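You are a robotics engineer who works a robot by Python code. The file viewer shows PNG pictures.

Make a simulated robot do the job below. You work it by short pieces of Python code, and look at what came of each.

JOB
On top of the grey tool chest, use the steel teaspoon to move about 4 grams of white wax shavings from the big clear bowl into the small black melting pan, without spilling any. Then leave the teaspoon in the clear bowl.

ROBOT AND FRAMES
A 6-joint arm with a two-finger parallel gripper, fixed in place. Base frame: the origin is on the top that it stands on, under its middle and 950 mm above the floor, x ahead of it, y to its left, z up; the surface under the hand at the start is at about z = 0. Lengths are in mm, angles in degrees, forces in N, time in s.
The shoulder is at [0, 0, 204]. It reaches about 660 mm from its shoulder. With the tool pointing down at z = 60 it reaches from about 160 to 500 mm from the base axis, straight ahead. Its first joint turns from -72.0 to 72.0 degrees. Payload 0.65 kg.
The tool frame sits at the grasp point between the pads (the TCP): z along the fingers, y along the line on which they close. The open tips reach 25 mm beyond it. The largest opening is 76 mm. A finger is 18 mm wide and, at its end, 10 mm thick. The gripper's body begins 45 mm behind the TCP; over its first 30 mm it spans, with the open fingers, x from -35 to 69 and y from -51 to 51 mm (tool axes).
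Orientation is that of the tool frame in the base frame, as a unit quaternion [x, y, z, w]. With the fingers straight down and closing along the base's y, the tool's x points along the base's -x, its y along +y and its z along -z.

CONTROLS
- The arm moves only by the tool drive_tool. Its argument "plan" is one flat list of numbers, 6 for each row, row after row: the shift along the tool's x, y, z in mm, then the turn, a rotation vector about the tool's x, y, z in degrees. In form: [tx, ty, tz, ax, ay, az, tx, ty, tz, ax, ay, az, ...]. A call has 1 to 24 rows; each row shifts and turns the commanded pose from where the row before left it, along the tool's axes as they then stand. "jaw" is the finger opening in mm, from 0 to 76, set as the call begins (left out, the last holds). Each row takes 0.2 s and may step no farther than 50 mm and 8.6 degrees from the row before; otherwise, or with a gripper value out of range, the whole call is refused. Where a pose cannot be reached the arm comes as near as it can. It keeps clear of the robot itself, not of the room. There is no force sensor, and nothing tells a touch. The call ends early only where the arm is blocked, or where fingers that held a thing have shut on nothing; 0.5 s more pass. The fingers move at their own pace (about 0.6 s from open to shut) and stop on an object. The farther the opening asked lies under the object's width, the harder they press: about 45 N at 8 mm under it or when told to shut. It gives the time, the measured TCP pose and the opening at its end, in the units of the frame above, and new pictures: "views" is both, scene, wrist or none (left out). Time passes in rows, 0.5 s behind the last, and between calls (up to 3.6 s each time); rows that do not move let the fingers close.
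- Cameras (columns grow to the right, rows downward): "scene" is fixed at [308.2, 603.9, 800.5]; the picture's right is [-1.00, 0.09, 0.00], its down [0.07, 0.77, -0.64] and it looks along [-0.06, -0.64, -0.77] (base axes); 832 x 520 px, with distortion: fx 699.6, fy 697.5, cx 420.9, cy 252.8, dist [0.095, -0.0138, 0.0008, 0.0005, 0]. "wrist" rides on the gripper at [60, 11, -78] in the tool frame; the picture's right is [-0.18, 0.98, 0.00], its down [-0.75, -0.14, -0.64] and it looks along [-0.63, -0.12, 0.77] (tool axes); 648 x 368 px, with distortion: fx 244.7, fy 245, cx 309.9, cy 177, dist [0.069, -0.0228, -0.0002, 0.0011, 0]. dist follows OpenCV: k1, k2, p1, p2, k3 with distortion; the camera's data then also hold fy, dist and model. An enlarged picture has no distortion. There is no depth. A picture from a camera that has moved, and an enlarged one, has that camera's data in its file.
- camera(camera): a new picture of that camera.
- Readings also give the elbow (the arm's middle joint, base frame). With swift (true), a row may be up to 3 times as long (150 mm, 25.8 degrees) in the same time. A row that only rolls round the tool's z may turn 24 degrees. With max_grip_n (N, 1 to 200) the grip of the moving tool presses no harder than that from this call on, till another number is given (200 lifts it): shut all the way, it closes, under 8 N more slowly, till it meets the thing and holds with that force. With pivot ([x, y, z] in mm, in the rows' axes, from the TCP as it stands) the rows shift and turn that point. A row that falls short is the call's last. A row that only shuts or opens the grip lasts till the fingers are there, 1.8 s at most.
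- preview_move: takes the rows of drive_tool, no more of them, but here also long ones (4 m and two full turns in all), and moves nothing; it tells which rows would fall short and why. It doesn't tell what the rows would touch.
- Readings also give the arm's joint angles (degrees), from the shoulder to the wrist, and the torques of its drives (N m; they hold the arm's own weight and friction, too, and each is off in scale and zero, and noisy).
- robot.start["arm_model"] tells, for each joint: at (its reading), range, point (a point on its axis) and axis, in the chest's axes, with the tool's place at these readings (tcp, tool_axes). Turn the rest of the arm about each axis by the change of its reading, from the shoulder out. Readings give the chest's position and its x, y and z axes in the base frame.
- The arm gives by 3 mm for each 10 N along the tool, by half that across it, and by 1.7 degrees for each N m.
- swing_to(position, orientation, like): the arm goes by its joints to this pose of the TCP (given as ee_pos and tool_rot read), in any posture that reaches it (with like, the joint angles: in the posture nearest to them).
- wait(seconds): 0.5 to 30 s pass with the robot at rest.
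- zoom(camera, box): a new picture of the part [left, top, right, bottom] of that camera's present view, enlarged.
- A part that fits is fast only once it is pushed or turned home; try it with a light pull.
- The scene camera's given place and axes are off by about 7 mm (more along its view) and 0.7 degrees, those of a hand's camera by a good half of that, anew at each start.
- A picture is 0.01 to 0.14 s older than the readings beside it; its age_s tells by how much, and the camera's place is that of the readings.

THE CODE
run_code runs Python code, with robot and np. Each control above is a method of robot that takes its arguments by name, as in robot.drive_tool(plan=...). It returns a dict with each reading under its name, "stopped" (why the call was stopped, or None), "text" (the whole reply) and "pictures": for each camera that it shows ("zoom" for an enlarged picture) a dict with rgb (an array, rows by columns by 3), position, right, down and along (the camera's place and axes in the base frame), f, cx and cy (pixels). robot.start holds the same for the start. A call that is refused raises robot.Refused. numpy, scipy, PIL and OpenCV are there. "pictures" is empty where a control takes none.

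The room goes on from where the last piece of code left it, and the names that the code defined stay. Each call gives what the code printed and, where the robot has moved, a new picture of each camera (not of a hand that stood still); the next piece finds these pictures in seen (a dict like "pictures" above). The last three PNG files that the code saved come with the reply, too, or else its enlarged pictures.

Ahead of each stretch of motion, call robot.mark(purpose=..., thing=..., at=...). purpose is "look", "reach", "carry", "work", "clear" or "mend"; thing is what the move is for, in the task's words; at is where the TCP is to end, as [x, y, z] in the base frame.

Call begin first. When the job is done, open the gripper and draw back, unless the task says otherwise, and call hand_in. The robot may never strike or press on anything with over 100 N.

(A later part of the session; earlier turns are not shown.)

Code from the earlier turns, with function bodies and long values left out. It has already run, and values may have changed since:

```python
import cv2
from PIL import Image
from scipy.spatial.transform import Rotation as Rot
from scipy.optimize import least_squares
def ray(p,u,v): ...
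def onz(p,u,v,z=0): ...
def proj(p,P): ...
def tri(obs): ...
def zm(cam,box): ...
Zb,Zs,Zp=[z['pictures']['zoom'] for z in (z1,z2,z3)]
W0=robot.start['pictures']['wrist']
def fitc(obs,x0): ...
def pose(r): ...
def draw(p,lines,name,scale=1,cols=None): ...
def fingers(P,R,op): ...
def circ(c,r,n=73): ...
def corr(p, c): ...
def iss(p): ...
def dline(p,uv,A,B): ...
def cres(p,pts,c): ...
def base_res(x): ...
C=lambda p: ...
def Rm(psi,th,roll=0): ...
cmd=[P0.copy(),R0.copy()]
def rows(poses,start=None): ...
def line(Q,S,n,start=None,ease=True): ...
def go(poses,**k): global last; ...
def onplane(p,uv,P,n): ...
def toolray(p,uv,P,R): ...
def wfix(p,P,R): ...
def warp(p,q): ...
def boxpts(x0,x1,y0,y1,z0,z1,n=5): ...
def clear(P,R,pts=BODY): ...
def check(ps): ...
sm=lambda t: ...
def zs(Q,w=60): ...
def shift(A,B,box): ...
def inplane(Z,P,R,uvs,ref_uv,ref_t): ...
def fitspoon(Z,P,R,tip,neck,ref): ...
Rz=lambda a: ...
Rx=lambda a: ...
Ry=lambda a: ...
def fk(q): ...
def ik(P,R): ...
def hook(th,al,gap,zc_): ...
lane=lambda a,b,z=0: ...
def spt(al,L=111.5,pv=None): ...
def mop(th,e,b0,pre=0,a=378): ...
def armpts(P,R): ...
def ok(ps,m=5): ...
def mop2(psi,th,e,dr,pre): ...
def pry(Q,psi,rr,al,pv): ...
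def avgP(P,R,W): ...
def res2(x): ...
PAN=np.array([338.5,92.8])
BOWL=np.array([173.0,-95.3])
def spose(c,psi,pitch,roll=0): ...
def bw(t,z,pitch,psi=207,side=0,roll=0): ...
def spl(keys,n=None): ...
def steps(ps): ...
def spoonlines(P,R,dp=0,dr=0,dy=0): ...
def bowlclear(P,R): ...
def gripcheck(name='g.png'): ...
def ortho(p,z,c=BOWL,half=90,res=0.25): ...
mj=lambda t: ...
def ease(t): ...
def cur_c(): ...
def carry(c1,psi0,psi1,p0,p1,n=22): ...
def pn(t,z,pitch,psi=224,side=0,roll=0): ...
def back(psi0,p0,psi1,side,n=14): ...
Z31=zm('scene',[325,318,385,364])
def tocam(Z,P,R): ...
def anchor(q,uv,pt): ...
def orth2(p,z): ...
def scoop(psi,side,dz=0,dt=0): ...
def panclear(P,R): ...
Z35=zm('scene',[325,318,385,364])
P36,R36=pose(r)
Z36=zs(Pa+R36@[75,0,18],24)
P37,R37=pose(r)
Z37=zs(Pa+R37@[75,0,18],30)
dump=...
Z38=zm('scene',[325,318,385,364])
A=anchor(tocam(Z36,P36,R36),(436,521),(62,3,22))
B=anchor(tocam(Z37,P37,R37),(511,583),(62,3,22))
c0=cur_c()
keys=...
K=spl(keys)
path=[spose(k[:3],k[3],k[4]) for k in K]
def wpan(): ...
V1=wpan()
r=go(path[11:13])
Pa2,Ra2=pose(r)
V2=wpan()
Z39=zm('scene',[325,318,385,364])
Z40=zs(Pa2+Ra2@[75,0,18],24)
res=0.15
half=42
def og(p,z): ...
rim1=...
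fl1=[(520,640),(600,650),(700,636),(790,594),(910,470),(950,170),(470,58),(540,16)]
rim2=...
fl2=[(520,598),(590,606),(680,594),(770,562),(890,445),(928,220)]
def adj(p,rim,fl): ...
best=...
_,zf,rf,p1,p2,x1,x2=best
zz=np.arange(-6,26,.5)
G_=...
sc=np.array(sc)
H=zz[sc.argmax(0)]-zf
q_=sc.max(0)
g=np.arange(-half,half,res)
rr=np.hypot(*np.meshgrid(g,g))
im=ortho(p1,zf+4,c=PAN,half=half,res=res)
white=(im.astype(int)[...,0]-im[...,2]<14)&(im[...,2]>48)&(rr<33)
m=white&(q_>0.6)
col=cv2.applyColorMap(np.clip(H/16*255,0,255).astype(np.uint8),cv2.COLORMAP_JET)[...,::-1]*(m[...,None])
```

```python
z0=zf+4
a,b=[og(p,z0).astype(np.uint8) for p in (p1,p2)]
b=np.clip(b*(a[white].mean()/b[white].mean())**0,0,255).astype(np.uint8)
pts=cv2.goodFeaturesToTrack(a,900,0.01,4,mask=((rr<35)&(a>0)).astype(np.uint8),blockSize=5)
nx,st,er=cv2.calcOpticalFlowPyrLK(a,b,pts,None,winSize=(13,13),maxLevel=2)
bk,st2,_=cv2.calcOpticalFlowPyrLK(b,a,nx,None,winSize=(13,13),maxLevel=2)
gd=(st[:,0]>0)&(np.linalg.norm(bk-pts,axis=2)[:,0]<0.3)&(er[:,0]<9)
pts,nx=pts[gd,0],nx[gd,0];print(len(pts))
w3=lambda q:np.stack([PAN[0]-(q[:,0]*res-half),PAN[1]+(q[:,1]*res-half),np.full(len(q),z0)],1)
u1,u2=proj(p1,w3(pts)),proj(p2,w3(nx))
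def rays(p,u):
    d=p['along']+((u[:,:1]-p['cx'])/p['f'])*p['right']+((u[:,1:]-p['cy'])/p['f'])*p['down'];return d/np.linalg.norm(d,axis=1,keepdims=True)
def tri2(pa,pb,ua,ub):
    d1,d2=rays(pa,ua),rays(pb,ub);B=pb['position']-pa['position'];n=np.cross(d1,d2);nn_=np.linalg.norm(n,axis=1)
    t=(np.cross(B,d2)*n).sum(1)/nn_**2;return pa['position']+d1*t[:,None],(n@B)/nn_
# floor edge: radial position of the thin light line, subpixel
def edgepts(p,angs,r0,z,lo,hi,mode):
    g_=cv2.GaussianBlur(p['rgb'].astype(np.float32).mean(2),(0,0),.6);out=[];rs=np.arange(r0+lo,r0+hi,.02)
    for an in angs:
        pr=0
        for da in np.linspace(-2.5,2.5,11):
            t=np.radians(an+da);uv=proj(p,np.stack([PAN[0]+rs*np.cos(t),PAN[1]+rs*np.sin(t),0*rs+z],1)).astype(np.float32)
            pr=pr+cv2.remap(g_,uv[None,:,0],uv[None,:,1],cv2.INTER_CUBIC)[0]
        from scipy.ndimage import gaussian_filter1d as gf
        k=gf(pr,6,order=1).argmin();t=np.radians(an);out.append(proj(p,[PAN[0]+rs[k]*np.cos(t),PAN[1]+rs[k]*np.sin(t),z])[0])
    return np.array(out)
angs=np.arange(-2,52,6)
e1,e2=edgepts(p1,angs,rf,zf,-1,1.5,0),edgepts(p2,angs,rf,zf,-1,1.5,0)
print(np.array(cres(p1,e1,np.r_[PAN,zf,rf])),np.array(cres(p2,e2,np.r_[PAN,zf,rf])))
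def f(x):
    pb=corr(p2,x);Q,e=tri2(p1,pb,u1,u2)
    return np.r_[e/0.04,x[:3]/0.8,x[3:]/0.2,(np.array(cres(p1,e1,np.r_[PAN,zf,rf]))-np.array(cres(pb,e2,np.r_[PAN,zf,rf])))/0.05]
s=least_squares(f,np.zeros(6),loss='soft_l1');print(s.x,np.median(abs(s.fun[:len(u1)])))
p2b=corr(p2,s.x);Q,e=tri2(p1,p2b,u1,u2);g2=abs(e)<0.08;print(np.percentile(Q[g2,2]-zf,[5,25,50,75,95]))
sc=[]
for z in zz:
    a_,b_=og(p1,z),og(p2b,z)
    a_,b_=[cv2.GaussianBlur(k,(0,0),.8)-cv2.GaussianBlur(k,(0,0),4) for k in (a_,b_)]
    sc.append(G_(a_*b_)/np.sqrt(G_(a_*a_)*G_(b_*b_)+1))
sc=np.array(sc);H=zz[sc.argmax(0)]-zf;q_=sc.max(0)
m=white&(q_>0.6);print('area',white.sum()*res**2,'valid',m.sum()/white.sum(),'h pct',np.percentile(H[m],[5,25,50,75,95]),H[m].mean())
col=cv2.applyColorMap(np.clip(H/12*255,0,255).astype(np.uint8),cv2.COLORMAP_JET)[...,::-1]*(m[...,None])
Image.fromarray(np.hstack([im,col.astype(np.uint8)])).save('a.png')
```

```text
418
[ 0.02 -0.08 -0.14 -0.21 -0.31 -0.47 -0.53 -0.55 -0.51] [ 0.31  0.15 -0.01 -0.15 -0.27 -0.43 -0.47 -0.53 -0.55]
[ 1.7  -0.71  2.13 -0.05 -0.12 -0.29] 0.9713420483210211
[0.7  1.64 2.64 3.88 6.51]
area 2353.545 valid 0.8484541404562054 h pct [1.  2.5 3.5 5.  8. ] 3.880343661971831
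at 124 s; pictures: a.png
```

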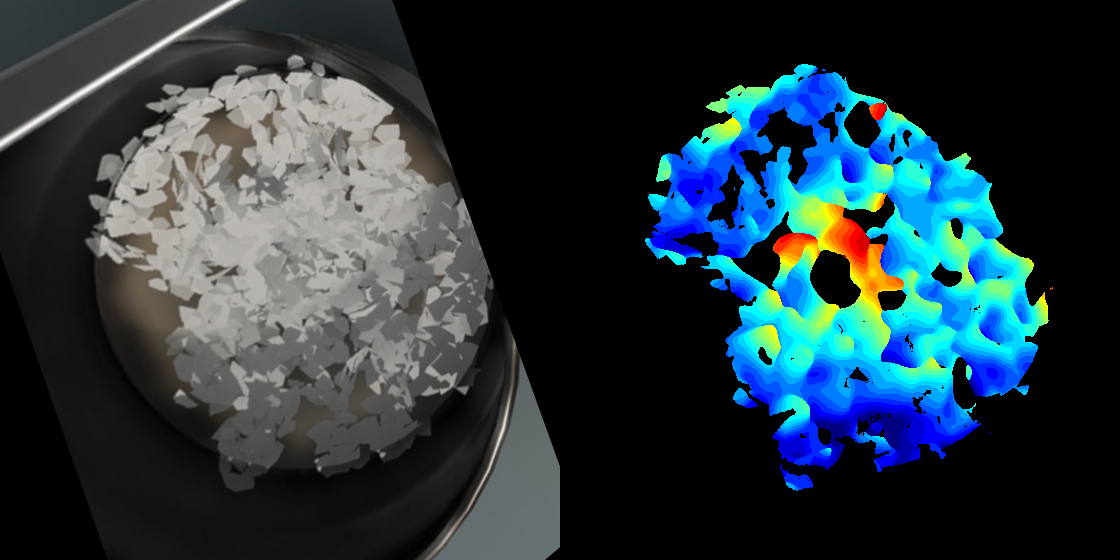

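```python
rim3=np.array([(83,400),(100,270),(160,130),(240,20),(1530,330),(1510,180),(1450,50),(1500,500),(1420,660),(1280,810),(1100,915),(900,962),(700,962),(480,920),(280,800),(130,600)])
fl3=np.array([(850,190),(1130,240),(1230,310),(1375,620),(318,660),(330,570),(325,760)])
f=lambda x:np.r_[cres(corr(C(Z39),np.r_[x,0,0,0,0]),rim3/2,np.r_[PAN,34.4,41.1]),cres(corr(C(Z39),np.r_[x,0,0,0,0]),fl3/2,np.r_[PAN,zf,rf])]
s=least_squares(f,np.zeros(2));print(s.x,s.fun.round(1))
f2=lambda x:cres(corr(C(Z39),np.r_[x[:2],0,0,0,0]),fl3/2,np.r_[PAN,zf,x[2]])
s=least_squares(f2,[0,0,30]);print(s.x,s.fun.round(1));p3=corr(C(Z39),np.r_[s.x[:2],0,0,0,0])
fl1b=np.array(fl1+[(420,592),(350,510),(300,370)])
f3=lambda x:cres(corr(p1,np.r_[x[:2],0,0,0,0]),fl1b/2,np.r_[PAN,zf,x[2]])
s=least_squares(f3,[0,0,30]);print(s.x,s.fun.round(1));p1c=corr(p1,np.r_[s.x[:2],0,0,0,0])
o1,o3=ortho(p1c,zf,c=PAN,half=38,res=.1),ortho(p3,zf,c=PAN,half=38,res=.1)
Image.fromarray(np.hstack([o1,o3])).save('a.png')
print(ray(p1c,*proj(p1c,[*PAN,zf])[0])[1],ray(p3,*proj(p3,[*PAN,zf])[0])[1])
sc=[];zz2=np.arange(0,20,.25)
for z in zz2:
    a_,b_=og(p1c,z),og(p3,z)
    a_,b_=[cv2.GaussianBlur(k,(0,0),1.5)-cv2.GaussianBlur(k,(0,0),8) for k in (a_,b_)]
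    G2=lambda k:cv2.GaussianBlur(k,(0,0),14)
    sc.append(G2(a_*b_)/np.sqrt(G2(a_*a_)*G2(b_*b_)+1))
sc=np.array(sc);H2=zz2[sc.argmax(0)]-zf;q2=sc.max(0);m2=white&(q2>0.55)
print(m2.sum()/white.sum(),np.percentile(H2[m2],[5,25,50,75,95]),np.percentile((H2-H)[m2&m],[25,50,75]))
col=cv2.applyColorMap(np.clip(H2/12*255,0,255).astype(np.uint8),cv2.COLORMAP_JET)[...,::-1]*(m2[...,None])
Image.fromarray(np.hstack([im,col.astype(np.uint8)])).save('b.png')
for Z in (Z31,Z35,Z39):
    q=dict(p3);q['rgb']=Z['rgb'];o=ortho(q,zf+2,c=PAN,half=38,res=.1).astype(int);g_=np.arange(-38,38,.1)
    w=(o[...,0]-o[...,2]<24)&(o[...,2]>105)&(np.hypot(*np.meshgrid(g_,g_))<35)
    n_,lab,st_,_=cv2.connectedComponentsWithStats(w.astype(np.uint8));print(np.sort(st_[1:,4])[::-1][:6]*.01,w.sum()*.01)
```

```text
[-0.04 -0.58] [0.6 0.6 0.4 0.3 0.4 0.5 0.5 0.4 0.6 1.  1.2 0.6 0.1 0.5 0.4 0.4 1.  1.4 1.2 1.3 1.1 1.1 1.5]
[-0.1  -0.73 31.28] [-0.1  0.3 -0.  -0.1 -0.1 -0.1  0.2]
[-0.09 -0.07 30.12] [-0.3 -0.4 -0.2 -0.   0.2  0.6 -0.6 -0.5  0.1  0.1  1.1]
[ 0.33  0.27 -0.9 ] [ 0.04 -0.54 -0.84]
0.011997858549549722 [0.   0.25 3.25 5.5  5.75] [-5.   -4.25 -2.25]
[848.72 144.93  74.16  10.6    3.85   1.69] 1087.28
[1786.24    8.31    3.53    1.99    1.07    0.85] 1806.1100000000001
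[2185.07    8.26    5.2     4.33    3.23    0.74] 2210.41
at 124 s; pictures: a.png, b.png
```

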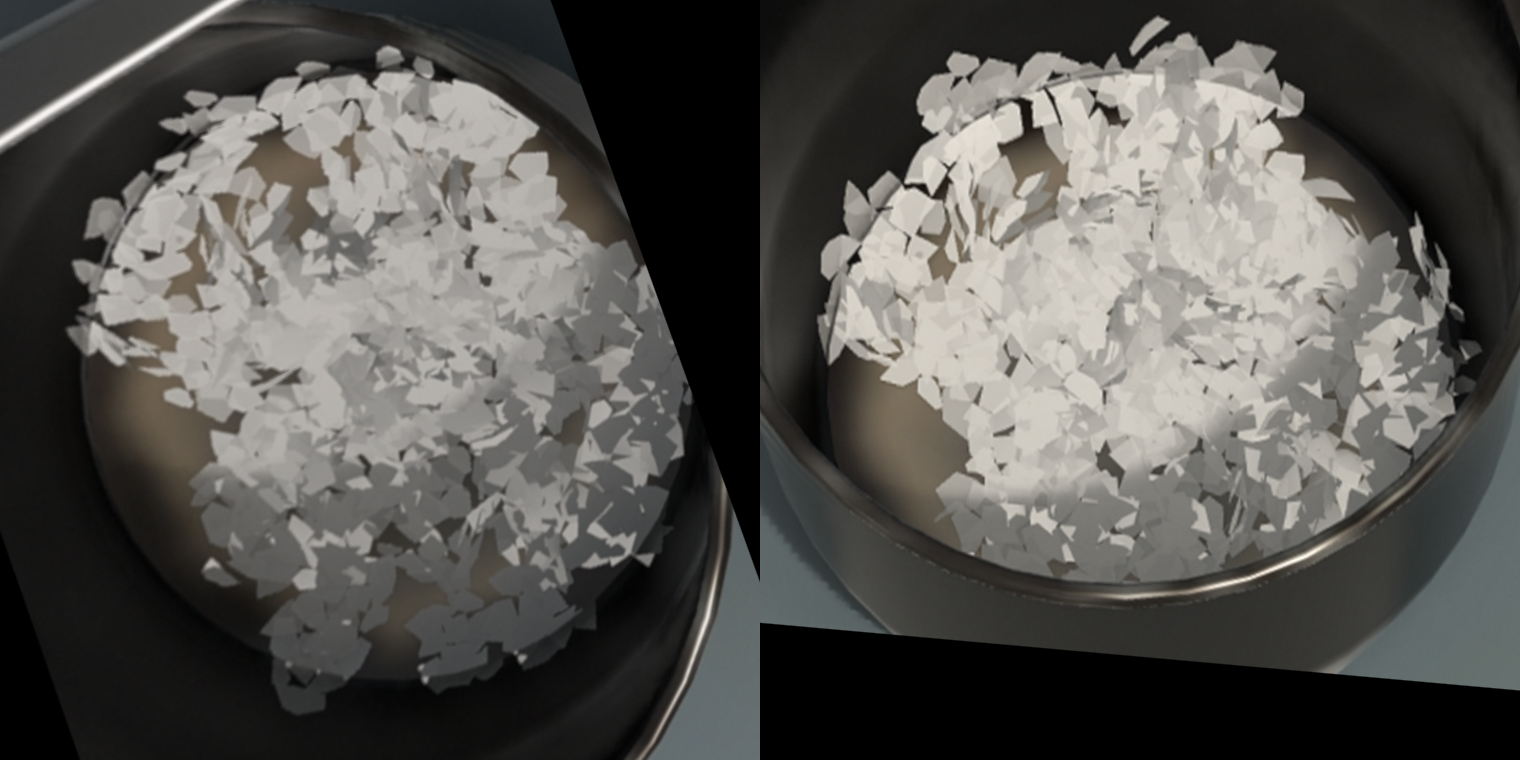

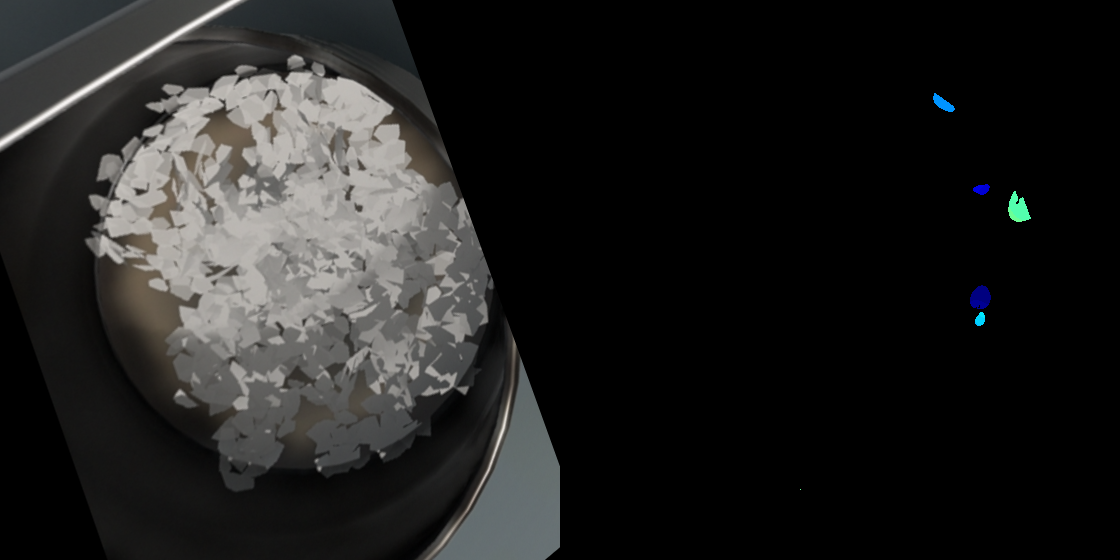

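```python
c0=cur_c();a_=np.radians(210);c1=np.array([*(BOWL+41*np.array([np.cos(a_),np.sin(a_)])),37.5]);print(c0,c1)
keys=[[0,*c0,210,9.5],[2,248,-10,95,210,9],[6,190,-72,86,210,8],[10,147,-109,66,210,7],[13,139,-115,48,210,6],[16,*c1,210,4]]
ps=[spose(k[:3],k[3],k[4]) for k in spl(keys)]
print([round(bowlclear(*p)) for p in ps]);assert min(bowlclear(*p) for p in ps)>5;ok(ps)
robot.mark(purpose='carry',thing='steel teaspoon',at=[float(v) for v in ps[-1][0]])
r=go(ps)
Z41=zm('scene',[405,165,525,262]);draw(Z41,[],'a.png',1.5)
```

```text
[260.03   5.33  98.58] [ 137.49 -115.8    37.5 ]
[39, 33, 29, 28, 32, 33, 30, 27, 24, 20, 18, 17, 15, 13, 11, 9]
[108.16 139.21 149.86  53.19  80.01 273.57] [203.42 244.09 264.27 143.55 143.65 343.07] every row is in reach
t 127.8 stopped None P [204.2 -75.4  67.9] err [0.97 2.59 3.  ] [0.08 0.27 0.06] open 6.3 q [23.3, 2.0, 0.0, 148.9, 3.8, 87.1, -53.4] tau [0.15, -3.73, 0.06, -2.36, 0.07, -0.11, -0.07]
at 128 s; pictures: scene, wrist, a.png
```

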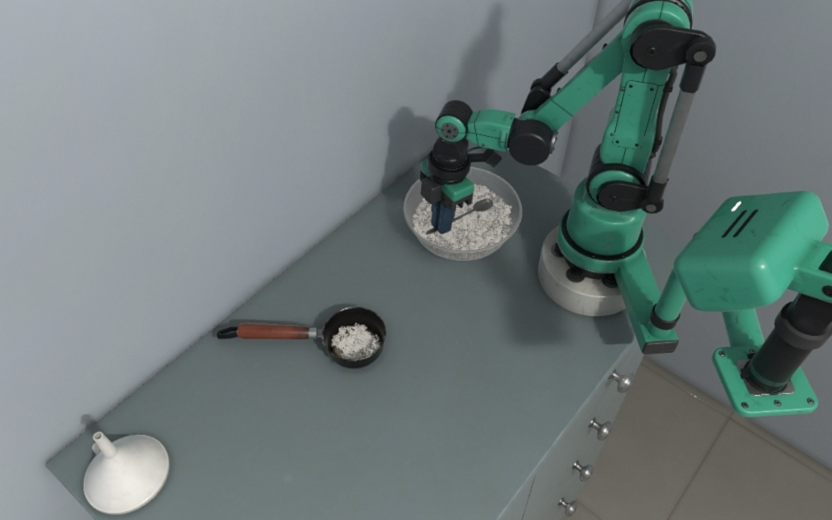

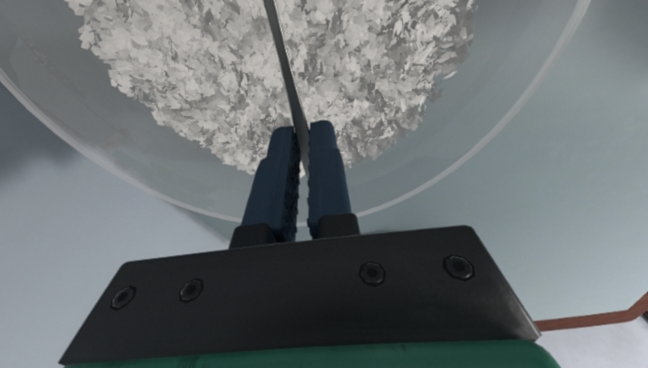

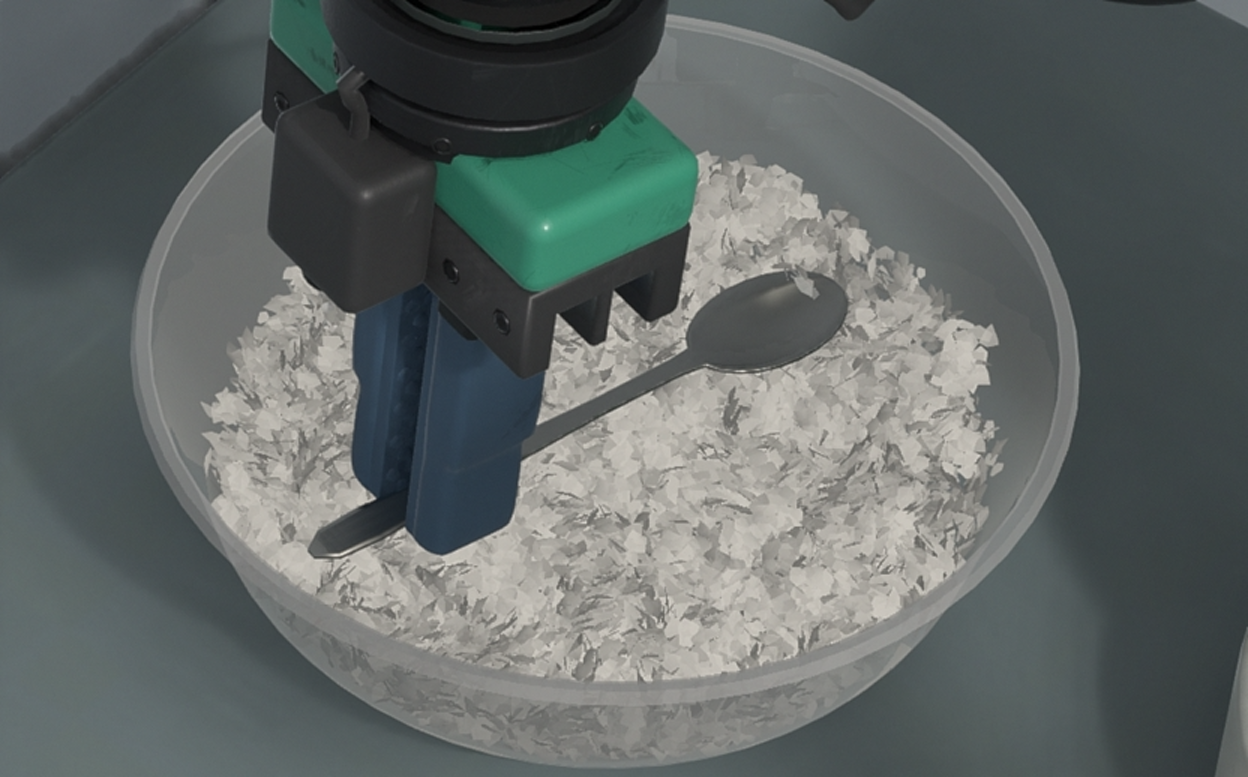

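```python
Pz,Rz_=spose(c1+[0,0,-2],210,2)
robot.mark(purpose='carry',thing='steel teaspoon',at=[float(v) for v in Pz])
r=go(line(Pz,Rz_,2))
Pend=np.array([232,-10,215.])
k=spl([[0,*cmd[0]],[2,*(cmd[0]+[0,0,12])],[5,*(cmd[0]+[4,8,75])],[8,228,-18,200],[10,*Pend]])
ps=[(cmd[0].copy(),cmd[1])]*2+[(p,cmd[1]) for p in k];ok(ps)
robot.mark(purpose='clear',thing='steel teaspoon',at=[float(v) for v in Pend])
r=go(ps[:2],jaw=26);assert r['opening']>20
r=go(ps[2:])
Z42=zm('scene',[395,160,535,268]);draw(Z42,[],'a.png',1.5)
Z43=zm('scene',[205,280,405,390]);draw(Z43,[],'b.png')
Z44=zm('scene',[270,130,600,400]);draw(Z44,[],'c.png',1.5)
print('pan shift',shift(Zp,Z43,(30,190,200,290)))
```

```text
t 128.6 stopped None P [205.  -75.8  63.1] err [0.96 1.72 2.89] [-0.03  0.03 -0.02] open 6.3 q [22.1, 4.8, 0.0, 151.0, 2.5, 88.1, -52.1] tau [-0.57, -3.31, -0.03, -2.57, -0.1, 0.07, 0.01]
[104.2  153.28 205.01  47.69  83.52 364.69] [199.13 248.57 294.21 139.13 153.61 415.47] every row is in reach
t 129.7 stopped None P [205.  -75.8  63.1] err [0.96 1.72 2.89] [-0.03  0.03 -0.02] open 26.2 q [22.1, 4.8, 0.0, 151.0, 2.5, 88.1, -52.1] tau [-0.3, -3.43, 0.05, -2.55, -0.03, -0.01, -0.03]
t 132.2 stopped None P [233.   -7.4 217.1] err [1.  2.6 2.1] [-0.03  0.03 -0.02] open 26.2 q [3.2, -21.8, 0.0, 92.0, 1.7, 87.4, -33.2] tau [0.14, -2.52, 0.02, -4.38, 0.02, -0.03, -0.07]
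pan shift [0.03 0.01]
at 132 s; pictures: scene, wrist, a.png, b.png, c.png
```

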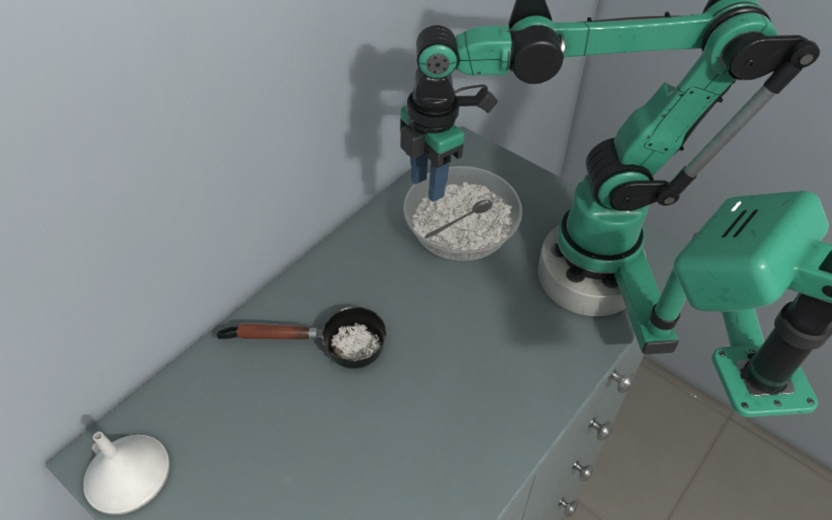

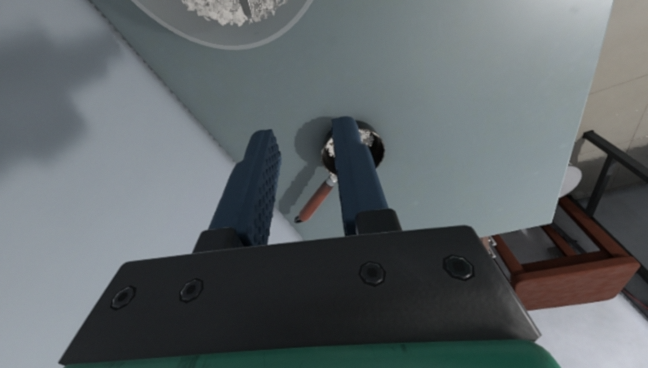

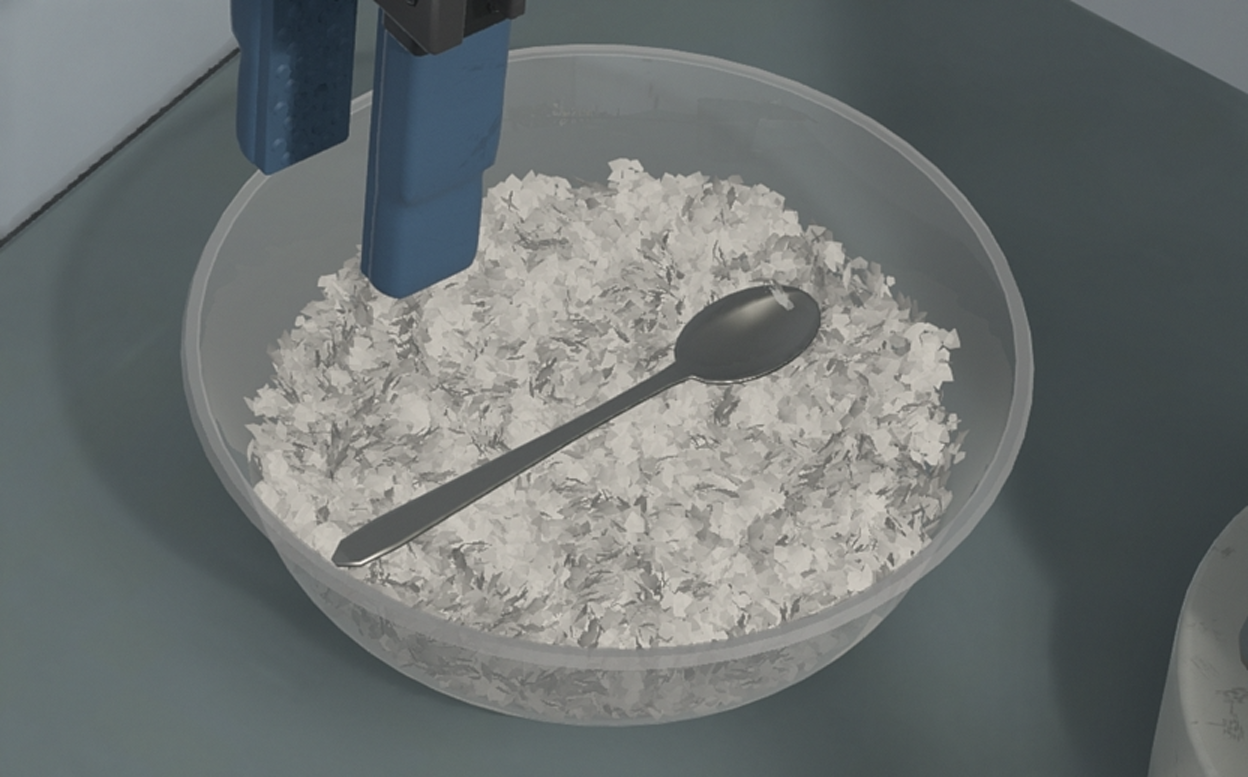

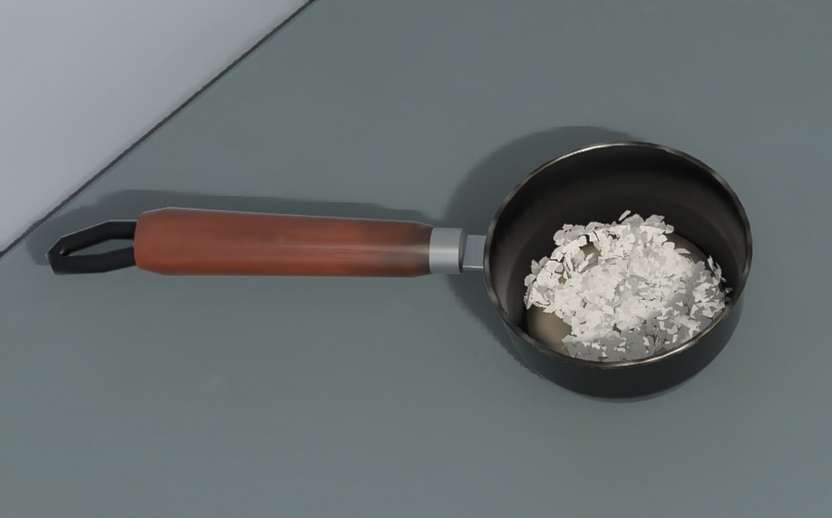

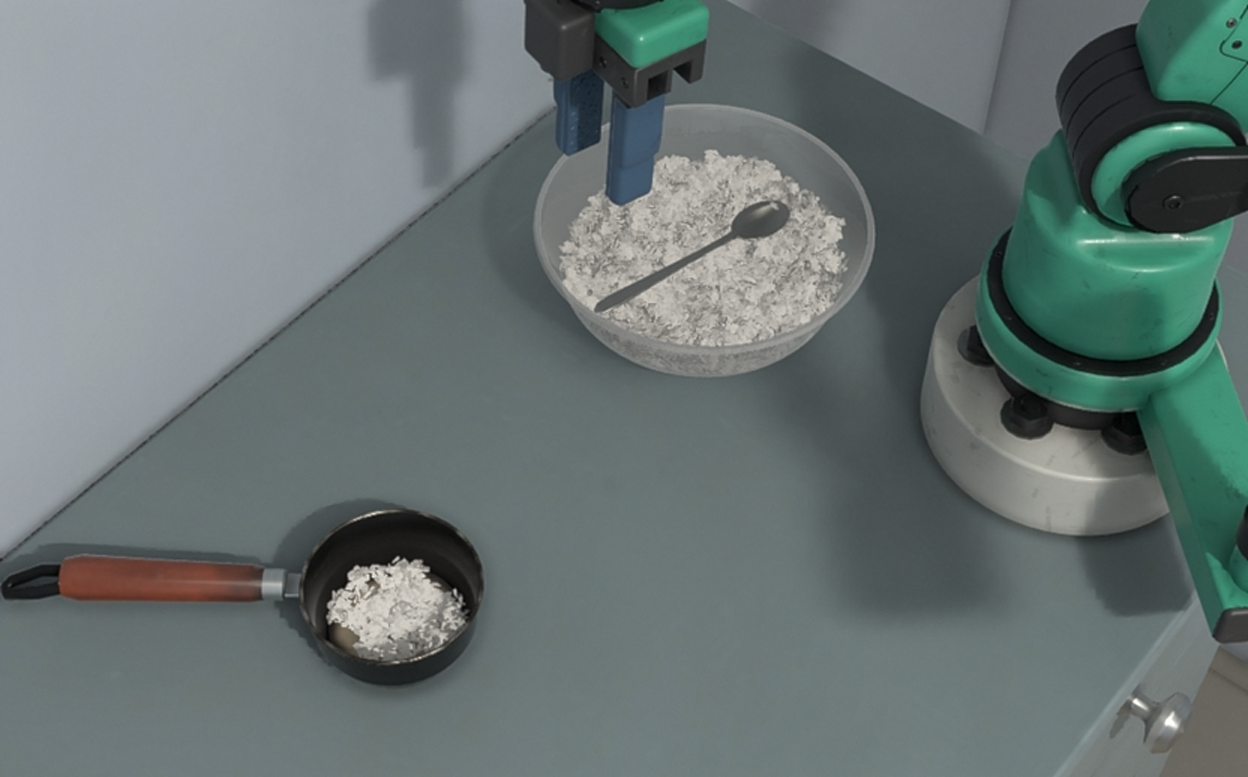

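Request:
hand_in()

```text
Handed in.
```

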